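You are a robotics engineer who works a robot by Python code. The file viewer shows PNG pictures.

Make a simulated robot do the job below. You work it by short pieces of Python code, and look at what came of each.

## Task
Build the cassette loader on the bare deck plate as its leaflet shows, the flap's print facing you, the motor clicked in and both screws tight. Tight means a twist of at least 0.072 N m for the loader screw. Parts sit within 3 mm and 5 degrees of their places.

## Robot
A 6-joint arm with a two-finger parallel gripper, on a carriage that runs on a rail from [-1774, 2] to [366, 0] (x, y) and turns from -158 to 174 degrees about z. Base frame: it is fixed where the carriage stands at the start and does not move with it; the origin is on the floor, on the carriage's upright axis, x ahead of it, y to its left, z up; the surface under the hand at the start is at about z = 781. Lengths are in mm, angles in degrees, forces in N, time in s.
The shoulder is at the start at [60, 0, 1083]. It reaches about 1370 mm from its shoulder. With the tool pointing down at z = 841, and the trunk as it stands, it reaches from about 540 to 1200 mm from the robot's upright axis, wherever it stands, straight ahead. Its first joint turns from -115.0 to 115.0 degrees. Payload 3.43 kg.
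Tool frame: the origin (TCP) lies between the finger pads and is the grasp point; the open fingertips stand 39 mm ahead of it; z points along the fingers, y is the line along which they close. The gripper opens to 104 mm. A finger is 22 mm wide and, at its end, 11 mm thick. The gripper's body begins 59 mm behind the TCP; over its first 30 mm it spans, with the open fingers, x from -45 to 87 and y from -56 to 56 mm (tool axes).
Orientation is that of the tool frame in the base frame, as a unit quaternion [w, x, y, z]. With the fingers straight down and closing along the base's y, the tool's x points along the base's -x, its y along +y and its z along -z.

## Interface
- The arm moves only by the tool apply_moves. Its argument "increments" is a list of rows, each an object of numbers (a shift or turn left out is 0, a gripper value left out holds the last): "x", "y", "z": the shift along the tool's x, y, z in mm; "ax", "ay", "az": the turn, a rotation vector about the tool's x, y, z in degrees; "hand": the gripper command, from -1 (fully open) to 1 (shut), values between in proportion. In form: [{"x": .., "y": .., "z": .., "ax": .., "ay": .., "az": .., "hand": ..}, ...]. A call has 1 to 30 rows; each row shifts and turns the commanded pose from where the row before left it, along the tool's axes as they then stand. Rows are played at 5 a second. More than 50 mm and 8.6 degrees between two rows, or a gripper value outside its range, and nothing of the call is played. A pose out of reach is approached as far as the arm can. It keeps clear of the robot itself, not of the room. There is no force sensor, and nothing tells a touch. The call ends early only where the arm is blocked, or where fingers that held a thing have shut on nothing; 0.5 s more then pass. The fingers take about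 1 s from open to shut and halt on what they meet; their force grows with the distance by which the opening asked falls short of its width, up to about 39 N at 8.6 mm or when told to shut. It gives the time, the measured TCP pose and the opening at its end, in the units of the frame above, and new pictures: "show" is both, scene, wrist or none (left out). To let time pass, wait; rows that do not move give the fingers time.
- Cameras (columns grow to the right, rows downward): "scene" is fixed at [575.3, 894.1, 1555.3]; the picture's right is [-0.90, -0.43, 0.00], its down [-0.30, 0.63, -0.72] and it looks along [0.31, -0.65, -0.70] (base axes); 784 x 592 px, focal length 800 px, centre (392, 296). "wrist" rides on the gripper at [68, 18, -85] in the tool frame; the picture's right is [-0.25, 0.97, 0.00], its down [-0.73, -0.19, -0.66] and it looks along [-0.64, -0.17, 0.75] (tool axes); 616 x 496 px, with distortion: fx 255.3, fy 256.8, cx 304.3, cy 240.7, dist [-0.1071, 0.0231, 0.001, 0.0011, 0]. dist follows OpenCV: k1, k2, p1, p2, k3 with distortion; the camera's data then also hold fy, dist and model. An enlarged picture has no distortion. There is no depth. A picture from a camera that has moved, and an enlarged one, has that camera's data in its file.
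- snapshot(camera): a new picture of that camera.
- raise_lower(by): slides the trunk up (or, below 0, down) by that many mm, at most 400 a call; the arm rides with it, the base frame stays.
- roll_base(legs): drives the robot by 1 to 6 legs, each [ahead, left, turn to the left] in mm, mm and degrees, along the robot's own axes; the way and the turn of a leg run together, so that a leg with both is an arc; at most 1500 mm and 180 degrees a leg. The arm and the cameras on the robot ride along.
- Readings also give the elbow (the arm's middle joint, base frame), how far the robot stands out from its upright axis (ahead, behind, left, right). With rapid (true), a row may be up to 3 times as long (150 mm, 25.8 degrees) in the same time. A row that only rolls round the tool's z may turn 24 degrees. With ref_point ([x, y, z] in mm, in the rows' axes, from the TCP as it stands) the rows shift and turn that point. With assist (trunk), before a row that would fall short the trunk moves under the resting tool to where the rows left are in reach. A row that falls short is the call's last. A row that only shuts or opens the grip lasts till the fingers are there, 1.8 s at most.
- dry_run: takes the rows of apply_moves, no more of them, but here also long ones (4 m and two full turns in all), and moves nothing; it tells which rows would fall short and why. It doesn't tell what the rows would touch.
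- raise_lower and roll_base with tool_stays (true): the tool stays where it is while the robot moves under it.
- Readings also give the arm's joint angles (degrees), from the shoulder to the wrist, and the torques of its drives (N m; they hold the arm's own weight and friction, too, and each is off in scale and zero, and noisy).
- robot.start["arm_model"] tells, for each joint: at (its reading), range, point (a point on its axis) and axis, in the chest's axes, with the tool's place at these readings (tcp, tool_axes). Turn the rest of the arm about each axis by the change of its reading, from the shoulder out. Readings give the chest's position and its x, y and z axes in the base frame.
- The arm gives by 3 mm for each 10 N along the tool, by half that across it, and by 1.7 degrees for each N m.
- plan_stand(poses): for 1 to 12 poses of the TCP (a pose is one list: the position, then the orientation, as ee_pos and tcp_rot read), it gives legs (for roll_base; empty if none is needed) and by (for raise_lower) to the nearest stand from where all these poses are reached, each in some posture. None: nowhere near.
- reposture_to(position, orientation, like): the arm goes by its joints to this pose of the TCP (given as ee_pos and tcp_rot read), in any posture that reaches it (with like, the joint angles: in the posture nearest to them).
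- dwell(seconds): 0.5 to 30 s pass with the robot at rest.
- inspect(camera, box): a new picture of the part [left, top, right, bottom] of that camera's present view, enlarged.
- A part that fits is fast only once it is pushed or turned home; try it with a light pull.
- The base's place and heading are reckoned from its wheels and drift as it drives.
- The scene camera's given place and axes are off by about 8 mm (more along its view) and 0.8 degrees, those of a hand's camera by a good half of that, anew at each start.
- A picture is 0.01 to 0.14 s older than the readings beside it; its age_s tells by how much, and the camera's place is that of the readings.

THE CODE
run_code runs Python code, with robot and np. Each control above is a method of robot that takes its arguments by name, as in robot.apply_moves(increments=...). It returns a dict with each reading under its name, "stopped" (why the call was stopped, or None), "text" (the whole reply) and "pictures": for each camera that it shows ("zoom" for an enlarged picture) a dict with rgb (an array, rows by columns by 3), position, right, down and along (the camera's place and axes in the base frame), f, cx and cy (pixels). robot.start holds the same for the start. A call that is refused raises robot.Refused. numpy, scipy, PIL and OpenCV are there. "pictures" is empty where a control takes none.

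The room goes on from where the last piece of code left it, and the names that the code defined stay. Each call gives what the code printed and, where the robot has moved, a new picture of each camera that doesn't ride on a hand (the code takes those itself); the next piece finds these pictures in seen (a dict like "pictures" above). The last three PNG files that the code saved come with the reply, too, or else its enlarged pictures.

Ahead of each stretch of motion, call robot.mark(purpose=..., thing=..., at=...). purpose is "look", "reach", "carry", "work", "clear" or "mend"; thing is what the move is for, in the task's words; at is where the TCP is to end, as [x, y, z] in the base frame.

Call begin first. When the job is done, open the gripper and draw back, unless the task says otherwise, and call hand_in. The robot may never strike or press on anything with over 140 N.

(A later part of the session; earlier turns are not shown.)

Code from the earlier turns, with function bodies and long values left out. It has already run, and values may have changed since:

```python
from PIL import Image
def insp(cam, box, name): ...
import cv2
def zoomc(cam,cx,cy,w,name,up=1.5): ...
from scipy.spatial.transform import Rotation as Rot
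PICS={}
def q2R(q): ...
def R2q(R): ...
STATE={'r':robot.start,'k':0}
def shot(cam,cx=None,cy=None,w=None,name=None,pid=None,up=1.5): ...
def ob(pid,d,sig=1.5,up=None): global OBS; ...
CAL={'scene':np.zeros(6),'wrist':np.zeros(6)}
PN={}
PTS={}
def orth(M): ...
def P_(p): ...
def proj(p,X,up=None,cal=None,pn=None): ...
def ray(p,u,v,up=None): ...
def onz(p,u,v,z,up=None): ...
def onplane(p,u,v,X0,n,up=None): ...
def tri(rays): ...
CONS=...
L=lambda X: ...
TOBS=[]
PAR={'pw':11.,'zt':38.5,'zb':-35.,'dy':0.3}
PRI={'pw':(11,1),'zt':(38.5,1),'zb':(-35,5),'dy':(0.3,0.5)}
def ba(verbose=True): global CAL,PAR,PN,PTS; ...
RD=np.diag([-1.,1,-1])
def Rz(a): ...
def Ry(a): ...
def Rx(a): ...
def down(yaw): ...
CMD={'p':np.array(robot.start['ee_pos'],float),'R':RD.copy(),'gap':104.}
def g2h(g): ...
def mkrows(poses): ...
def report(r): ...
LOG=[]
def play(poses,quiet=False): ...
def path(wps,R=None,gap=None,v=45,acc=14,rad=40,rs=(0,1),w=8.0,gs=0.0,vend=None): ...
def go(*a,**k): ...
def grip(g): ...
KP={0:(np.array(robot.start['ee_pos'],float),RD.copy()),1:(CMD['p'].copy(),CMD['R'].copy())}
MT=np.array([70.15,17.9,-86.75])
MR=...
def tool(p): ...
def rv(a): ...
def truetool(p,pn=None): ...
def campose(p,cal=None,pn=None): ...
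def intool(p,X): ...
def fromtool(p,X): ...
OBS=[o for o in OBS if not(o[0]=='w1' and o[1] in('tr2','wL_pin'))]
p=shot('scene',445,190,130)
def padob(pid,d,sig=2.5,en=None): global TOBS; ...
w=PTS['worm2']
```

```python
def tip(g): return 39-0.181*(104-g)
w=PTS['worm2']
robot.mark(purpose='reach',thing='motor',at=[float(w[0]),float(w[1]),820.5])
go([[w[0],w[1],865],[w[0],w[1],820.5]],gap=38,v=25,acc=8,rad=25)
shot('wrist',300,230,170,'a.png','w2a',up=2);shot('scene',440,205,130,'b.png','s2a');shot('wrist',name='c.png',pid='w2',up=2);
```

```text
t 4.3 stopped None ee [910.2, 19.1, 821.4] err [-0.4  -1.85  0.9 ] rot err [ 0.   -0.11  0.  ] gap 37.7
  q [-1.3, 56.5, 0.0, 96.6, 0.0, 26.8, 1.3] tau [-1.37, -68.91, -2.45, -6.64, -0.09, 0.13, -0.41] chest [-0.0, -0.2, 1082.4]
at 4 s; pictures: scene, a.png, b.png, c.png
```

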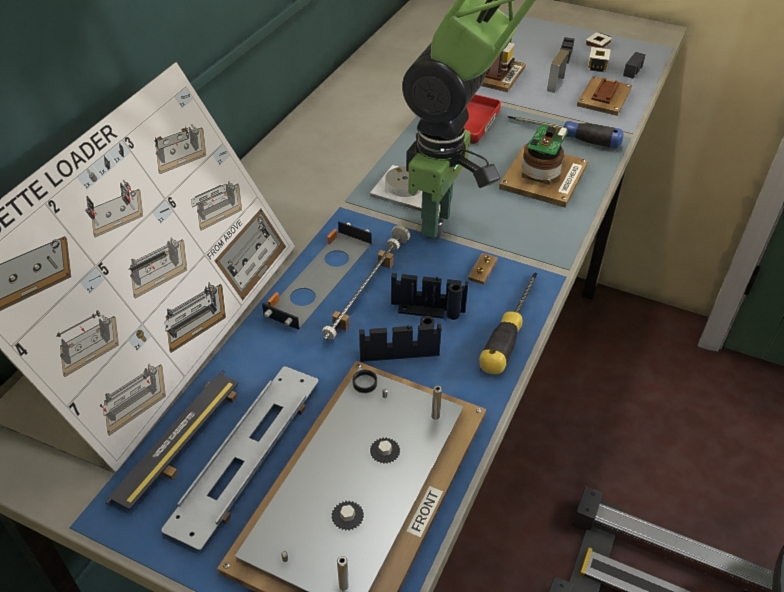

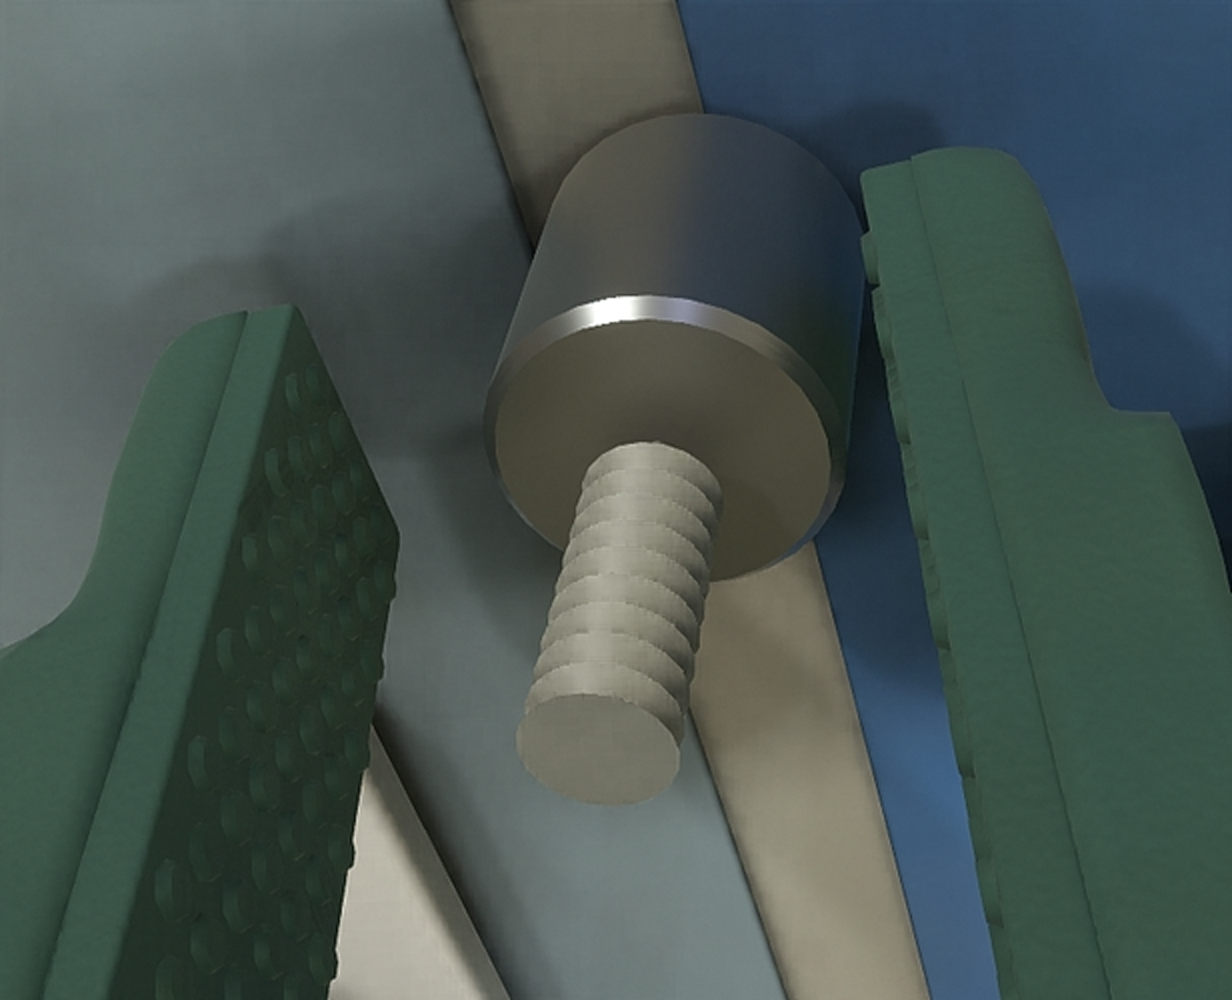

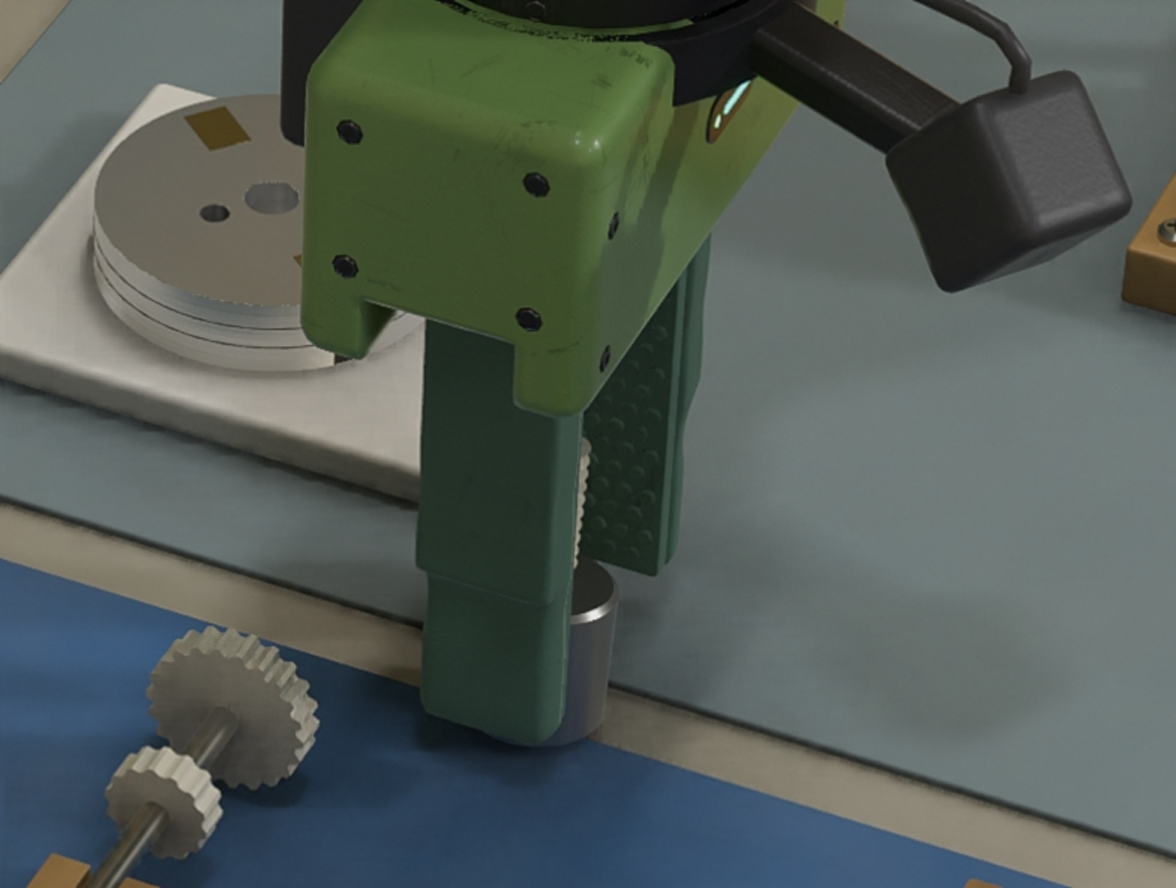

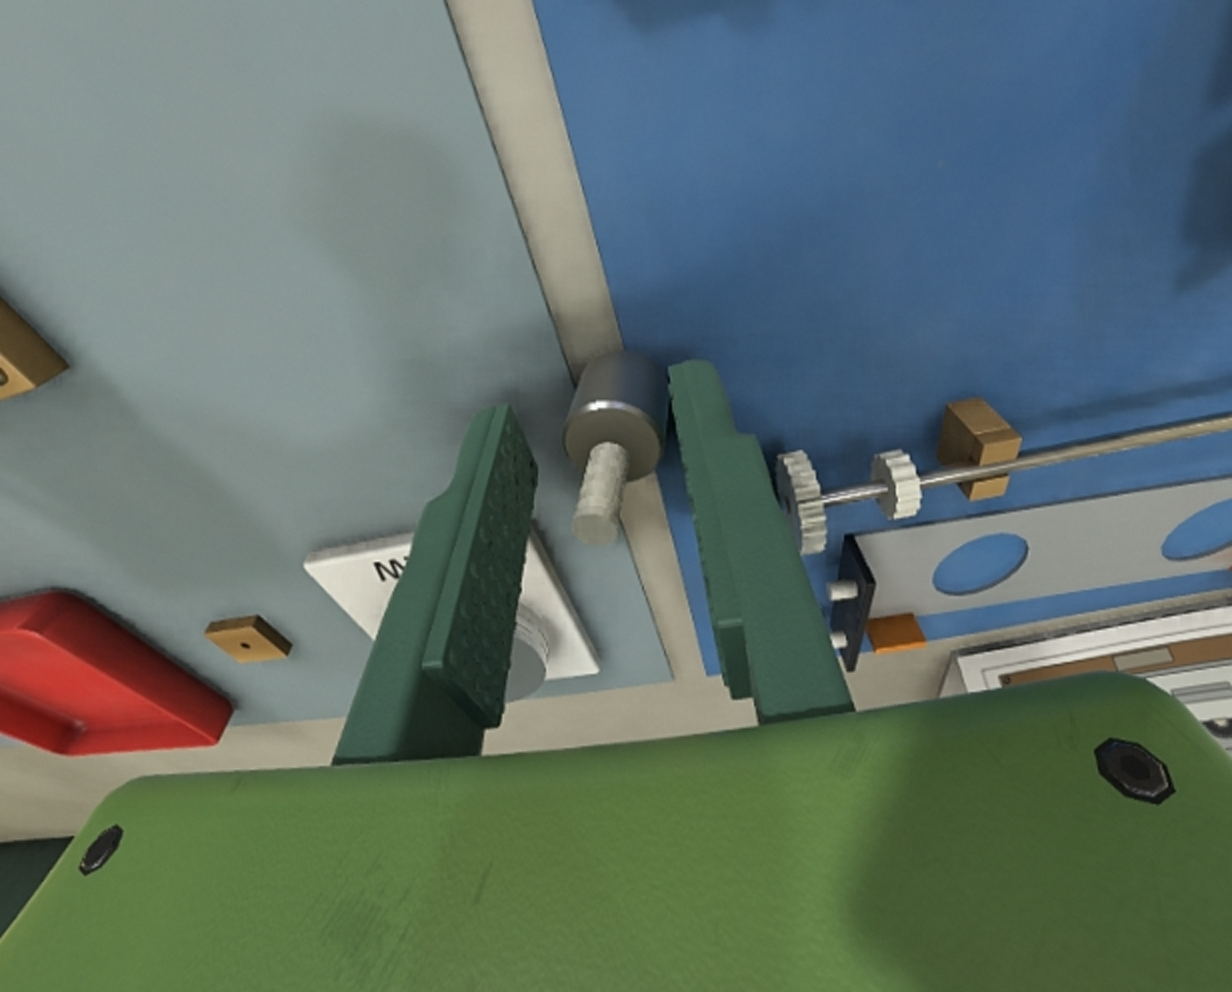

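```python
def tob(pid,d,sig=1.5,init=None):
    global TOBS
    up=PICS[pid]['up']
    for n,(u,v) in d.items():
        if n+'x' not in PAR:
            for a,x in zip('xyz',init[n]): PAR[n+a]=x;PRI[n+a]=(x,20)
        TOBS=[o for o in TOBS if not(o[0]==pid and o[1]==n)]
        TOBS.append((pid,n,lambda par,p,n=n:np.array([par[n+'x'],par[n+'y'],par[n+'z']]),(u+.5)/up,(v+.5)/up,sig/up))
ini=dict(g1=(-14,56,-100),g2=(14,56,-100),g3=(-14,56,-72),g4=(14,56,-72))
tob('s0g',dict(g1=(397,324),g2=(532,356),g3=(379,421),g4=(510,453)),1,ini)
tob('s2a',dict(g1=(349,131),g2=(536,185),g3=(345,266),g4=(529,320)),1);tob('s1a',dict(g3=(525,63),g4=(721,116)),1)
CONS.append(lambda D,p:np.array([p['g1x']+p['g2x'],p['g3x']+p['g4x'],p['g1x']-p['g3x'],p['g1y']-p['g2y'],p['g3y']-p['g4y'],p['g1z']-p['g2z'],p['g3z']-p['g4z']])/.05)
padob('w2a',{(1,-1,'zt'):(296,303),(-1,-1,'zt'):(400,534),(1,1,'zt'):(860,172)},3,'e38')
padob('s2a',{(1,-1,'zt'):(657,578)},2,'e38')
ob('w2a',dict(worm2=(598,749)),2.5)
ob('w2',dict(or2=(927,642),tr4=(871,581)),1.5)
ba(['worm','post','sc','wR_b'])
print(intool('w2',PTS['worm2']))
for z in (806,807,808): print(onz('w2a',663,446,z))
```

```text
cost 50.2 dof 149
scene [-2.65 -6.42  3.12 -0.39  0.53 -0.19] [1.42 1.5  2.06 0.07 0.07 0.09]
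wrist [ 2.24 -3.31  5.29  0.58  0.27  0.11] [0.17 0.67 0.82 0.08 0.08 0.06]
{'pw': 10.75, 'zt': 38.15, 'zb': -31.08, 'dy': 0.78, 'e50': -9.72, 'g1x': -15.05, 'g1y': 57.37, 'g1z': -105.67, 'g2x': 15.05, 'g2y': 57.37, 'g2z': -105.67, 'g3x': -15.05, 'g3y': 57.05, 'g3z': -80.83, 'g4x': 15.05, 'g4y': 57.05, 'g4z': -80.83, 'e38': -11.97}
 pn 0 [ 0.1   0.19  0.03 -0.01  0.01  0.05]
 pn 1 [-0.11 -0.49  0.08 -0.03  0.02  0.03]
 pn 2 [-0.01  0.27 -0.12 -0.   -0.07 -0.02]
  outlier w0a wL_pin [0.66 3.14]
  outlier w1 (1, 1, 'zb') [-0.53  2.69]
wR_bf [808.67 247.78 782.91] [0.51 0.49 1.21]
wR_br [895.77 300.99 782.92] [0.64 0.54 1.21]
sc1 [816.17  56.75 795.93] [0.38 0.36 1.16]
sc2 [816.25  84.81 795.93] [0.38 0.36 1.14]
postR [770.86 351.84 853.56] [0.55 0.6  1.23]
postL [771.13 580.6  853.56] [0.8  0.97 1.23]
worm [877.04  21.54 831.69] [0.57 0.92 1.33]
worm2 [910.57  20.75 831.5 ] [0.45 0.35 1.1 ]
[  0.01  -0.47 -11.13]
[909.76  24.97 806.  ]
[909.05  25.14 807.  ]
[908.33  25.31 808.  ]
at 4 s; pictures: none, as the robot has not moved
```

```python
def circ(c,r,ax=(0,0,1),n=48):
    ax=np.array(ax,float);ax/=np.linalg.norm(ax);a=np.cross(ax,[1,0,0] if abs(ax[0])<.9 else [0,1,0]);a/=np.linalg.norm(a);b=np.cross(ax,a)
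    t=np.linspace(0,2*np.pi,n+1)[:,None];return np.array(c)+r*(np.cos(t)*a+np.sin(t)*b)
def draw(pid,curves,name,crop=None,up=None):
    p=P_(pid);up=up or p['up'];im=cv2.resize(p['rgb'],None,fx=up,fy=up,interpolation=cv2.INTER_CUBIC).copy()
    for c in curves:
        col=(255,40,40)
        if isinstance(c,tuple): c,col=c
        c=np.array(c,float)
        if c.ndim==1:
            uv=proj(p,c,up);cv2.drawMarker(im,(int(round(uv[0])),int(round(uv[1]))),col,cv2.MARKER_CROSS,11,1)
        else: cv2.polylines(im,[np.round(proj(p,c,up)*16).astype(np.int32)],False,col,1,cv2.LINE_AA,4)
    if crop: im=im[crop[1]:crop[3],crop[0]:crop[2]]
    if name: Image.fromarray(im).save(name)
    return im
def hcat(ims,name):
    h=max(i.shape[0] for i in ims); Image.fromarray(np.hstack([np.pad(i,((0,h-i.shape[0]),(0,4),(0,0))) for i in ims])).save(name)
print(tri([ray('s1a',501,717),ray('w1a',751,480)]))
w=PTS['worm2']
cs=[circ(w,4),circ(w-[0,0,25],12),circ(w-[0,0,48],12)]
hcat([draw('w1a',cs,None,(580,200,930,750)),draw('s1a',cs,None,(380,500,620,888)),draw('w2a',cs,None,(400,50,950,850)),draw('s2a',cs,None,(400,350,700,800))],'a.png')
```

```text
(array([910.4 ,  24.77, 806.16]), [0.33628392415012626, 0.3362839241501491])
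at 4 s; pictures: a.png
```

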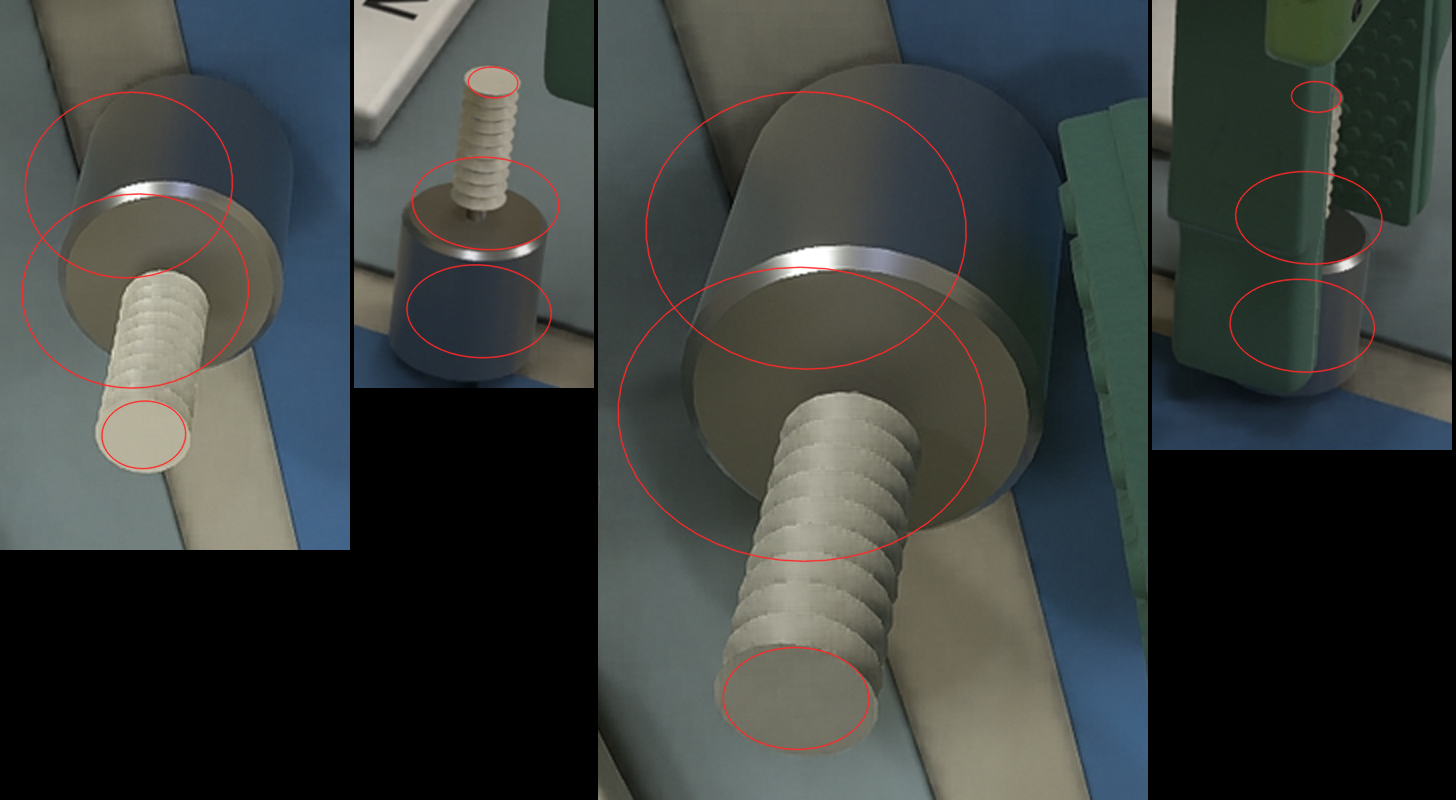

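```python
print(PTS['plFR'])
robot.mark(purpose='reach',thing='motor',at=[910.4,27,820.])
play([(np.array([910.4,24.5,820.2]),RD,None),(np.array([910.4,27,820.]),RD,0),(np.array([910.4,27,820.]),RD,0),(np.array([910.4,27,820.]),RD,0)])
shot('wrist',300,230,170,'a.png','w3a',up=1.5)
assert 19<STATE['r']['finger_gap']<25
ring=onz('s0d',234,202,PTS['plFR'][2]+8.7);print(ring)
robot.mark(purpose='carry',thing='motor',at=[float(ring[0]),float(ring[1]),840.])
go([[910.4,27,925],[ring[0],ring[1],925],[ring[0],ring[1],864]],rad=50)
shot('wrist',300,200,190,'b.png','w4a',up=2);shot('scene',385,355,130,'c.png','s4a');
```

```text
[746.67 324.46 801.79]
t 5.2 stopped None ee [909.6, 25.0, 820.9] err [-0.8 -2.   0.9] rot err [ 0.   -0.11  0.  ] gap 24.6
  q [-1.7, 56.4, 0.0, 96.8, 0.0, 26.7, 1.7] tau [1.23, -65.84, -1.24, -6.41, 0.33, 0.1, -0.21] chest [-0.0, -0.2, 1082.5]
[866.98 344.02 810.49]
t 7.7 stopped None ee [869.8, 314.5, 920.2] err [  2.82 -29.52  56.2 ] rot err [ 0.   -0.11  0.  ] gap 24.0
  q [-21.2, 50.9, 0.0, 93.6, -0.1, 35.5, 21.3] tau [-0.42, -66.82, -1.82, -9.42, 0.06, 0.14, -0.07] chest [0.1, -0.4, 1082.5]
at 8 s; pictures: scene, a.png, b.png, c.png
```

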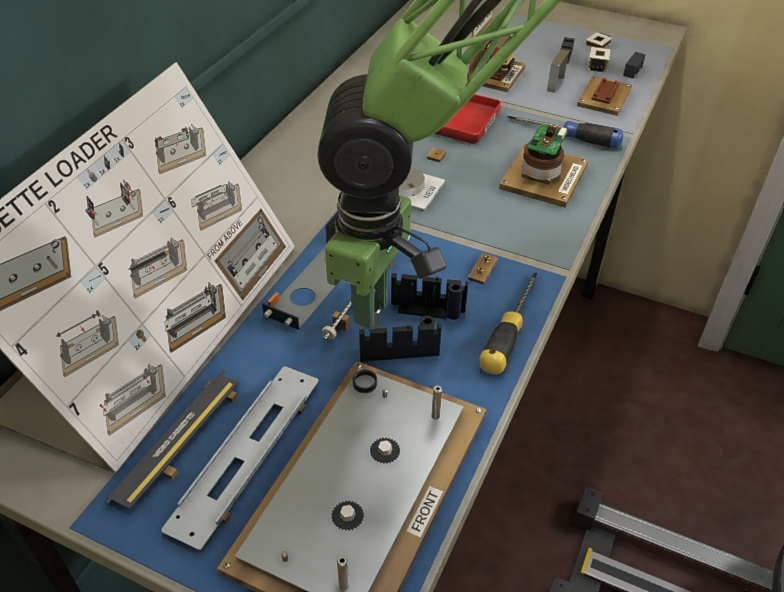

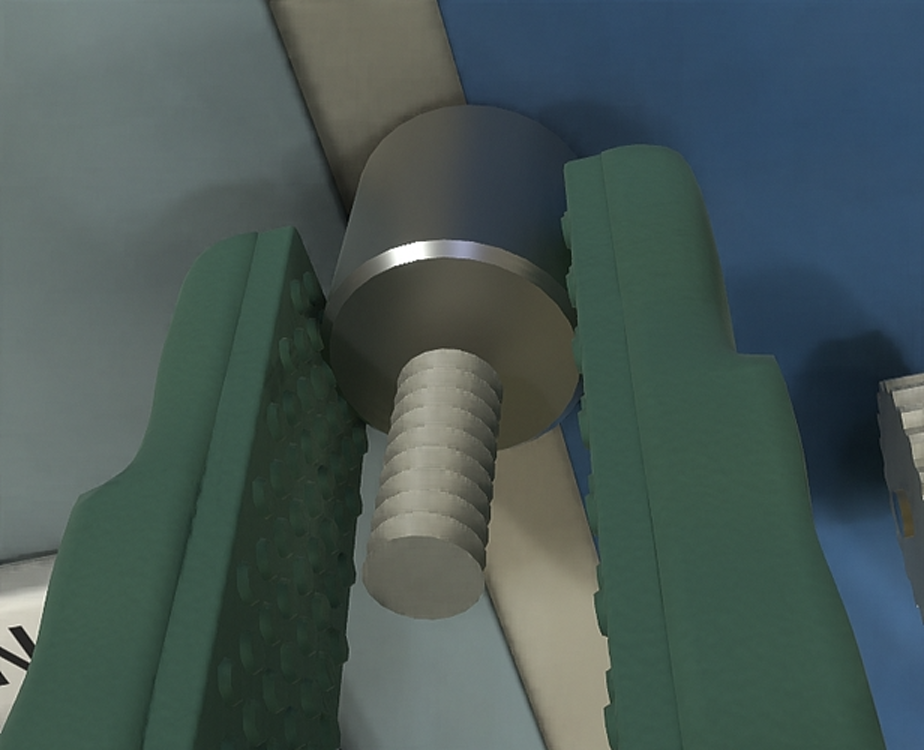

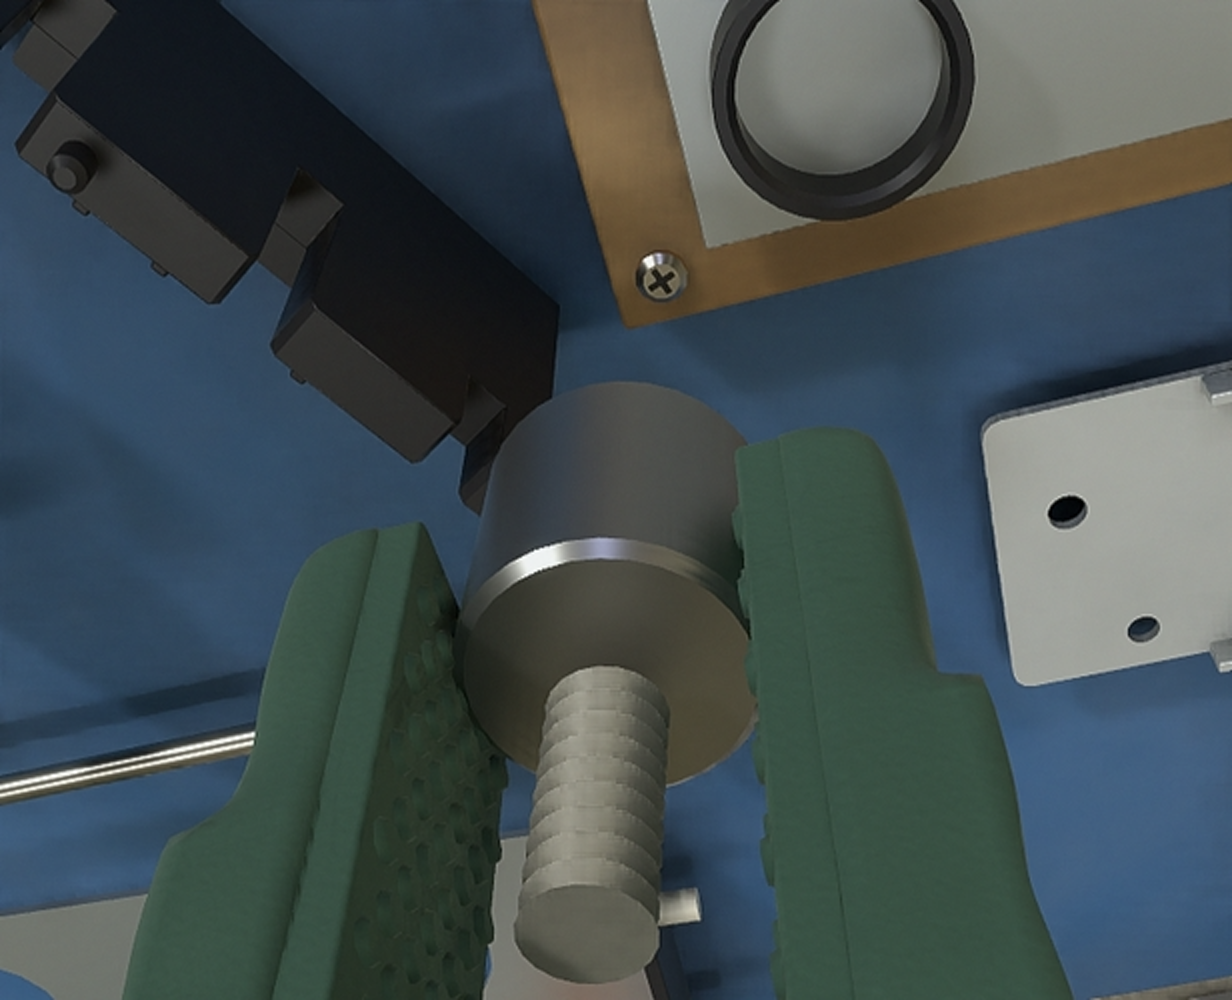

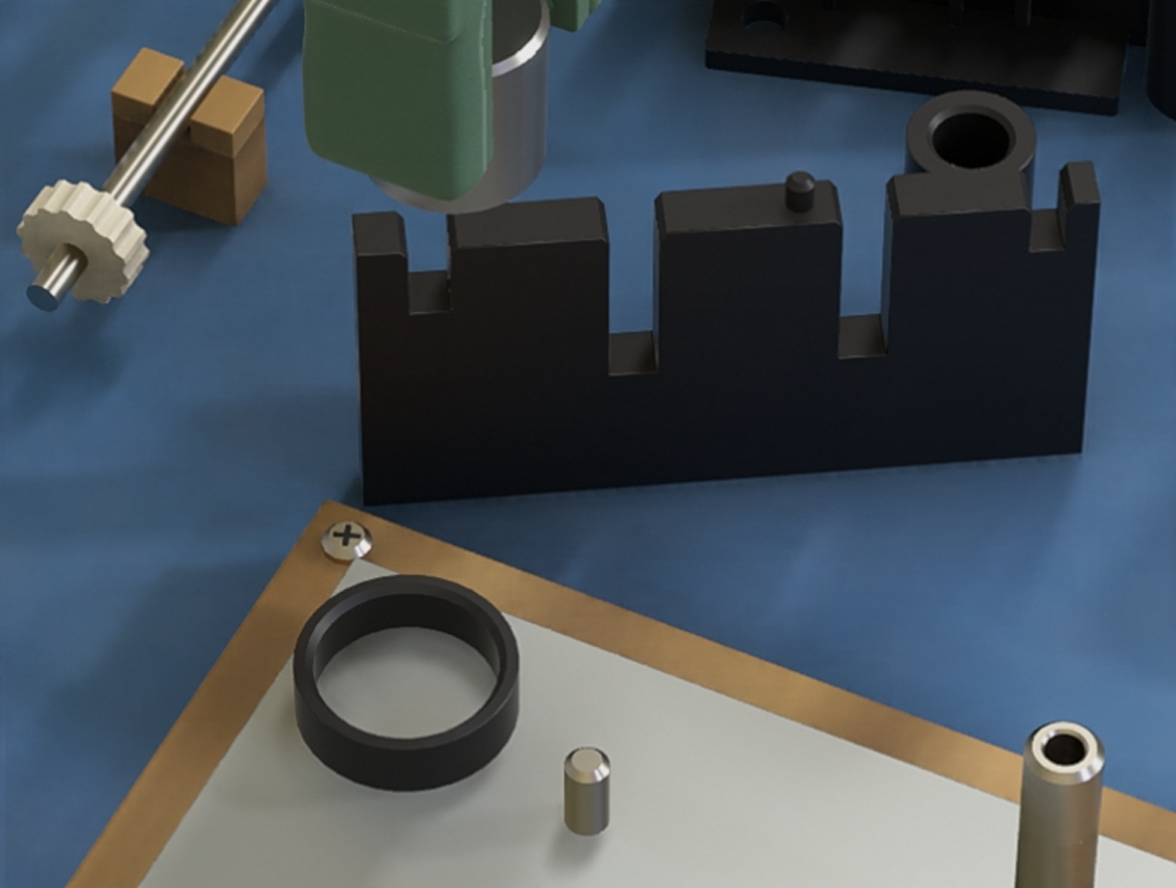

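```python
print(STATE['r']['text']); print(LOG[-2][3]['text'])
```

```text
t: 7.7
ee_pos: [869.8, 314.5, 920.2]
tcp_rot: [0.001, 0.0, 1.0, 0.0]
finger_gap: 24.0
joint angles: [-21.2, 50.9, 0.0, 93.6, -0.1, 35.5, 21.3]
joint torques: [-0.42, -66.82, -1.82, -9.42, 0.06, 0.14, -0.07]
elbow: [583.6, 202.7, 1482.5]
out of reach, approached as far as the arm can: row 11 (row 11: the arm would meet the robot's body; short by 33.0 mm and 0.0 degrees)
joints allow a turn about the tool's z of: [150.0, -190.0]
trunk travel left (down, up): [-698.0, 292.0]
robot x, y, heading: [0.3, 0.6, 0.4]
stands out: [942.0, 2004.0, 397.0, 247.0]
chest position: [0.1, -0.4, 1082.5]
chest axes: [[1.0, -0.0005, 0.0001], [0.0005, 1.0, 0.0002], [-0.0001, -0.0002, 1.0]]
t: 5.2
ee_pos: [909.6, 25.0, 820.9]
tcp_rot: [0.001, 0.0, 1.0, 0.0]
finger_gap: 24.6
joint angles: [-1.7, 56.4, 0.0, 96.8, 0.0, 26.7, 1.7]
joint torques: [1.23, -65.84, -1.24, -6.41, 0.33, 0.1, -0.21]
elbow: [660.4, 20.0, 1424.7]
joints allow a turn about the tool's z of: [170.0, -170.0]
trunk travel left (down, up): [-698.0, 292.0]
robot x, y, heading: [0.3, 0.6, 0.4]
stands out: [968.0, 2005.0, 397.0, 247.0]
chest position: [-0.0, -0.2, 1082.5]
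chest axes: [[1.0, 0.0001, 0.0001], [-0.0001, 1.0, 0.0], [-0.0001, 0.0, 1.0]]
at 8 s; pictures: none, as the robot has not moved
```

```python
EOFF=np.array([-0.5,-2.0,0.9])
CMD['p']=np.array(STATE['r']['ee_pos'])-EOFF; KP[STATE['k']]=(CMD['p'].copy(),RD.copy())
JOB={'motor':([867,344,838],down(0)),'wRp':([852,270,830],down(31)),'wR':([803,360,850],down(0)),'wLp':([855,171,830],down(17)),'wL':([803,573,850],down(0)),
'trp+':([1020,187,812],down(90)),'trp-':([1020,187,812],down(-90)),'tr':([803,466,845],down(90)),'shp':([945,185,812],down(90)),'flp+':([1035,500,810],down(90)),'flp-':([1035,500,810],down(-90)),
'fl+':([740,466,840],Ry(-75)@down(90)),'fl-':([740,466,840],Ry(-75)@down(-90)),'tpp':([950,478,815],down(90)),'sc':([816,57,812],down(0)),'scL':([771,580,878],down(0))}
for n,(p,R) in JOB.items():
    print(n,robot.dry_run(increments=mkrows([(np.array(p,float),R,None)]))['text'])
ks=['motor','wRp','wL','trp+','tr','flp+','flp-','fl+','fl-','tpp','sc','scL']
print(robot.plan_stand(poses=[list(map(float,JOB[k][0]))+list(map(float,R2q(JOB[k][1]))) for k in ks])['text'])
```

```text
motor would fall short: row 1 (row 1: the arm would meet the robot's body; short by 86.0 mm and 0.0 degrees; no clear posture reaches the last pose from here; it does with the tool turned by [11.0, 11.0, 0.0] degrees about the base axes; with assist the robot looks for a place from which the rows are in reach)
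wRp every row is in reach
wR would fall short: row 1 (row 1: the arm would meet the robot's body; short by 106.0 mm and 0.0 degrees; no clear posture reaches the last pose from here; it does with the tool turned by [21.0, 21.0, 0.0] degrees about the base axes; with assist the robot looks for a place from which the rows are in reach)
wLp every row is in reach
wL would fall short: row 1 (row 1: the arm would meet the robot's body; short by 274.0 mm and 0.0 degrees; no clear posture reaches the last pose from here; with assist the robot looks for a place from which the rows are in reach)
trp+ every row is in reach
trp- every row is in reach
tr would fall short: row 1 (row 1: the arm would meet the robot's body; short by 180.0 mm and 90.0 degrees; no clear posture reaches the last pose from here; with assist the robot looks for a place from which the rows are in reach)
shp every row is in reach
flp+ would fall short: row 1 (row 1: the arm would meet the robot's body; short by 270.0 mm and 90.0 degrees; no clear posture reaches the last pose from here; with assist the robot looks for a place from which the rows are in reach)
flp- would fall short: row 1 (row 1: the arm would meet the robot's body; short by 270.0 mm and 90.0 degrees; no clear posture reaches the last pose from here; with assist the robot looks for a place from which the rows are in reach)
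fl+ would fall short: row 1 (row 1: the arm would meet the robot's body; short by 214.0 mm and 112.0 degrees; no clear posture reaches the last pose from here; with assist the robot looks for a place from which the rows are in reach)
fl- would fall short: row 1 (row 1: the arm would meet the robot's body; short by 213.0 mm and 111.0 degrees; no clear posture reaches the last pose from here; with assist the robot looks for a place from which the rows are in reach)
tpp would fall short: row 1 (row 1: the arm would meet the robot's body; short by 208.0 mm and 90.0 degrees; no clear posture reaches the last pose from here; with assist the robot looks for a place from which the rows are in reach)
sc every row is in reach
scL would fall short: row 1 (row 1: the arm would meet the robot's body; short by 285.0 mm and 0.0 degrees; no clear posture reaches the last pose from here; with assist the robot looks for a place from which the rows are in reach)
legs: None
by: None
at 8 s; pictures: scene
```

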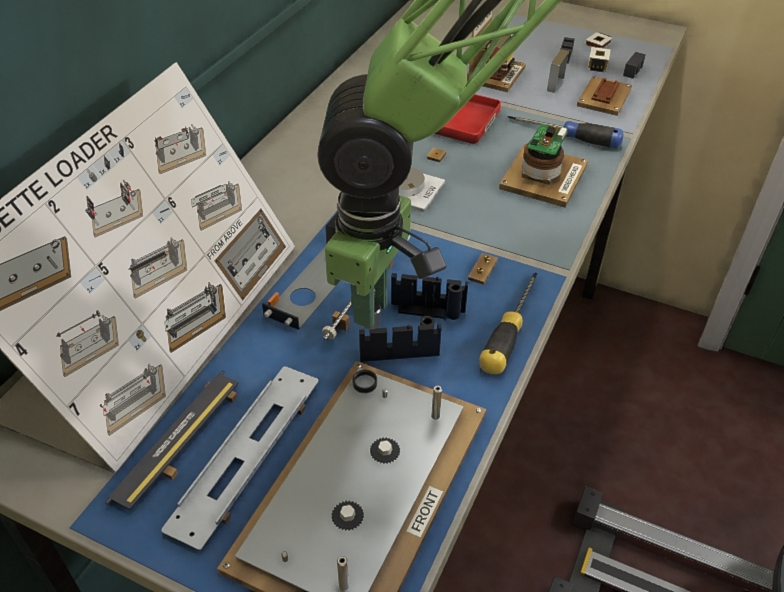

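```python
for th in (22,28):
    print('--',th)
    for n,(p,R) in JOB.items():
        t=robot.dry_run(increments=mkrows([(Rz(-th)@np.array(p,float),Rz(-th)@R,None)]))['text']
        if 'every' not in t: print(n,t)
for ks in (['motor','wRp','wL','trp+','tr','flp+','tpp','sc','scL'],['fl+'],['fl-'],['scL']):
    print(robot.plan_stand(poses=[list(map(float,JOB[k][0]))+list(map(float,R2q(JOB[k][1]))) for k in ks])['text'])
```

```text
-- 22
fl+ would fall short: row 1 (row 1: the arm would meet the robot's body; short by 180.0 mm and 98.0 degrees; another posture of the arm reaches the last pose; with assist the robot looks for a place from which the rows are in reach)
fl- would fall short: row 1 (row 1: the arm can't take that pose from this posture; short by 134.0 mm and 95.0 degrees; another posture of the arm reaches the last pose; with assist the robot looks for a place from which the rows are in reach)
-- 28
fl+ would fall short: row 1 (row 1: the arm would meet the robot's body; short by 263.0 mm and 94.0 degrees; another posture of the arm reaches the last pose; with assist the robot looks for a place from which the rows are in reach)
sc would fall short: row 1 (row 1: the arm would meet the robot's body; short by 64.0 mm and 3.0 degrees; no clear posture reaches the last pose from here; it does with the tool turned by [-26.0, 14.0, 0.0] degrees about the base axes; with assist the robot looks for a place from which the rows are in reach)
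legs: None
by: None
legs: [[0.0, 0.0, -30.0]]
by: 0.0
legs: [[0.0, 0.0, -30.0]]
by: 0.0
legs: [[0.0, 0.0, 30.0]]
by: 0.0
at 8 s; pictures: scene
```

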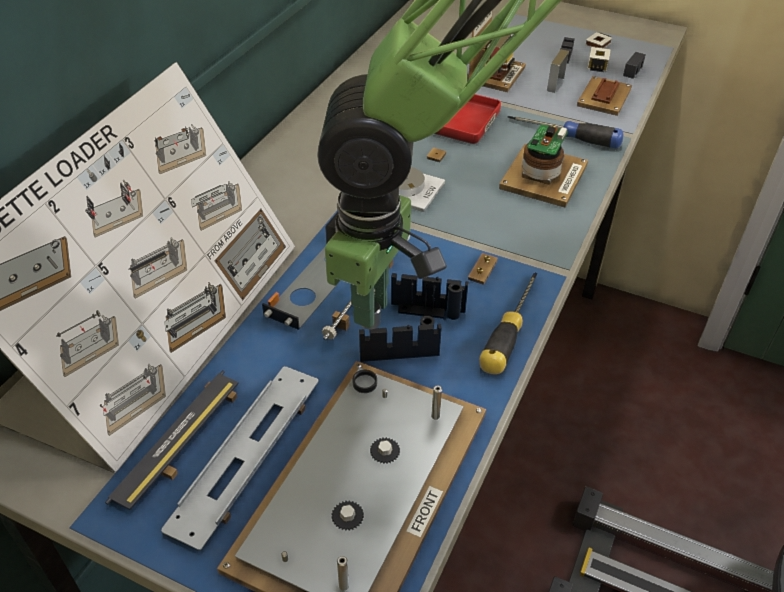

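```python
for th in (22,23):
  for yaw in (90,-90):
    for tilt in (60,75,88):
        seq=[([950,480,920],down(yaw)),([800,466,930],down(yaw)),([750,466,900],Ry(-tilt)@down(yaw)),([742,466,835],Ry(-tilt)@down(yaw)),([710,466,840],Ry(-tilt)@down(yaw))]
        t=robot.dry_run(increments=mkrows([(Rz(-th)@np.array(p,float),Rz(-th)@R,None) for p,R in seq]))['text']
        print(th,yaw,tilt,t[:150])
  print(robot.dry_run(increments=mkrows([(Rz(-th)@np.array(p,float),Rz(-th)@RD,None) for p in ([816,57,900],[816,57,810])]))['text'])
```

```text
22 90 60 every row is in reach
22 90 75 would fall short: row 5 (row 5: the arm would meet the robot's body; short by 27.0 mm and 0.0 degrees; no clear posture reaches the last pose from her
22 90 88 would fall short: row 5 (row 5: the arm would meet the robot's body; short by 32.0 mm and 0.0 degrees; no clear posture reaches the last pose from her
22 -90 60 would fall short: row 3, 4, 5 (row 3: joint 6 at its end (1 is at the shoulder); short by 39.0 mm and 39.0 degrees; no clear posture reaches the last 
22 -90 75 would fall short: row 3, 4, 5 (row 3: joint 6 at its end (1 is at the shoulder); short by 43.0 mm and 54.0 degrees; no clear posture reaches the last 
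22 -90 88 would fall short: row 3, 4, 5 (row 3: joint 6 at its end (1 is at the shoulder); short by 45.0 mm and 67.0 degrees; no clear posture reaches the last 
every row is in reach
23 90 60 every row is in reach
23 90 75 would fall short: row 5 (row 5: the arm would meet the robot's body; short by 8.0 mm and 0.0 degrees; no clear posture reaches the last pose from here
23 90 88 would fall short: row 5 (row 5: the arm would meet the robot's body; short by 14.0 mm and 0.0 degrees; no clear posture reaches the last pose from her
23 -90 60 would fall short: row 3, 4, 5 (row 3: joint 6 at its end (1 is at the shoulder); short by 39.0 mm and 39.0 degrees; another posture of the arm reaches
23 -90 75 would fall short: row 3, 4, 5 (row 3: joint 6 at its end (1 is at the shoulder); short by 43.0 mm and 54.0 degrees; no clear posture reaches the last 
23 -90 88 would fall short: row 3, 4, 5 (row 3: joint 6 at its end (1 is at the shoulder); short by 45.0 mm and 67.0 degrees; no clear posture reaches the last 
every row is in reach
at 8 s; pictures: scene
```

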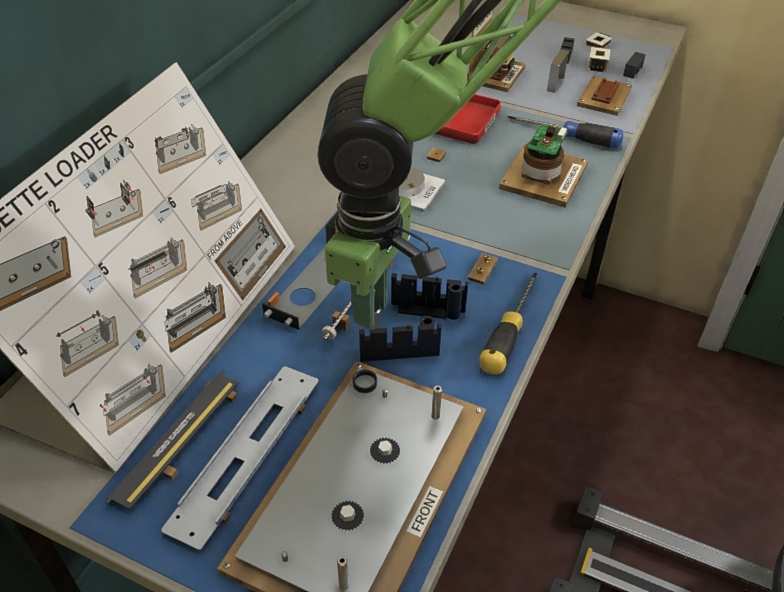

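```python
def play(poses,quiet=False,check=True):
    for i in range(0,len(poses),30):
        ps=poses[i:i+30]; rows=mkrows(ps)
        if check:
            t=robot.dry_run(increments=rows)['text']
            if 'every row' not in t: raise RuntimeError('dry run: '+t)
        r=robot.apply_moves(increments=rows)
        CMD['p'],CMD['R']=np.array(ps[-1][0],float),ps[-1][1].copy()
        for x in ps:
            if x[2] is not None: CMD['gap']=x[2]
        STATE['r']=r; STATE['k']+=1; LOG.append((STATE['k'],CMD['p'].copy(),CMD['R'].copy(),{k:v for k,v in r.items() if k!='pictures'}))
        if not quiet: report(r)
        if r['stopped'] or 'out of reach' in r['text']: print(r['text']); raise RuntimeError('stopped')
    return r
shot('wrist',330,110,190,None,'w4b',up=2);shot('scene',375,280,130,None,'s4b')
robot.mark(purpose='carry',thing='motor',at=[float(ring[0]),float(ring[1]),840.])
r=robot.roll_base(legs=[[0,0,23]],tool_stays=True)
print(r['text'])
STATE['r']=r; STATE['k']+=1
CMD['p']=np.array(r['ee_pos'])-EOFF; CMD['R']=q2R(r['tcp_rot']); KP[STATE['k']]=(CMD['p'].copy(),CMD['R'].copy())
p=shot('wrist',330,150,210,'a.png','w5a',up=2);shot('scene',375,280,130,'b.png','s5a')
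def camR(p): return orth(np.array([p['right'],p['down'],p['along']]).T)@MR.T
for pid in ('w0','w1','w2','w3a','w4a','w5a'):
    p=PICS[pid];R=camR(p);print(pid,np.degrees(Rot.from_matrix(R@RD.T).as_rotvec()),p['position']-R@MT-tool(p)[1],p['ee']-tool(p)[1])
```

```text
t: 11.6
ee_pos: [873.9, 309.0, 919.2]
tcp_rot: [0.001, 0.003, 1.0, -0.001]
finger_gap: 24.0
joint angles: [3.3, 50.7, 0.0, 94.1, -0.1, 35.1, 19.7]
joint torques: [0.53, -67.23, -0.85, -8.84, 0.27, 0.16, -0.54]
elbow: [586.3, 207.8, 1483.1]
trunk travel left (down, up): [-698.0, 292.0]
robot x, y, heading: [2.0, -1.2, 22.3]
stands out: [986.0, 1901.0, 899.0, 355.0]
chest position: [0.1, -0.2, 1082.4]
chest axes: [[0.9228, 0.3852, 0.0], [-0.3852, 0.9228, 0.0], [0.0, 0.0, 1.0]]
w0 [ 0.   -0.   -0.04] [-0.46 -1.64 -0.65] [0. 0. 0.]
w1 [-0.    0.    0.04] [ 0.07 -0.53  1.65] [-0.39 -2.17  1.  ]
w2 [-0.03 -0.05  0.06] [ 1.34 -1.02 -0.78] [-0.4  -1.85  0.9 ]
w3a [ 0.02 -0.11  0.01] [-0.48 -1.05  1.48] [-0.8 -2.   0.9]
w4a [ 0.07 -0.06 -0.08] [ 1.42 -1.8   1.2 ] [-0.5 -2.   0.9]
w5a [-0.04 -0.   -0.38] [-0.47 -0.32  0.37] [-0.5 -2.   0.9]
at 12 s; pictures: scene, a.png, b.png
```

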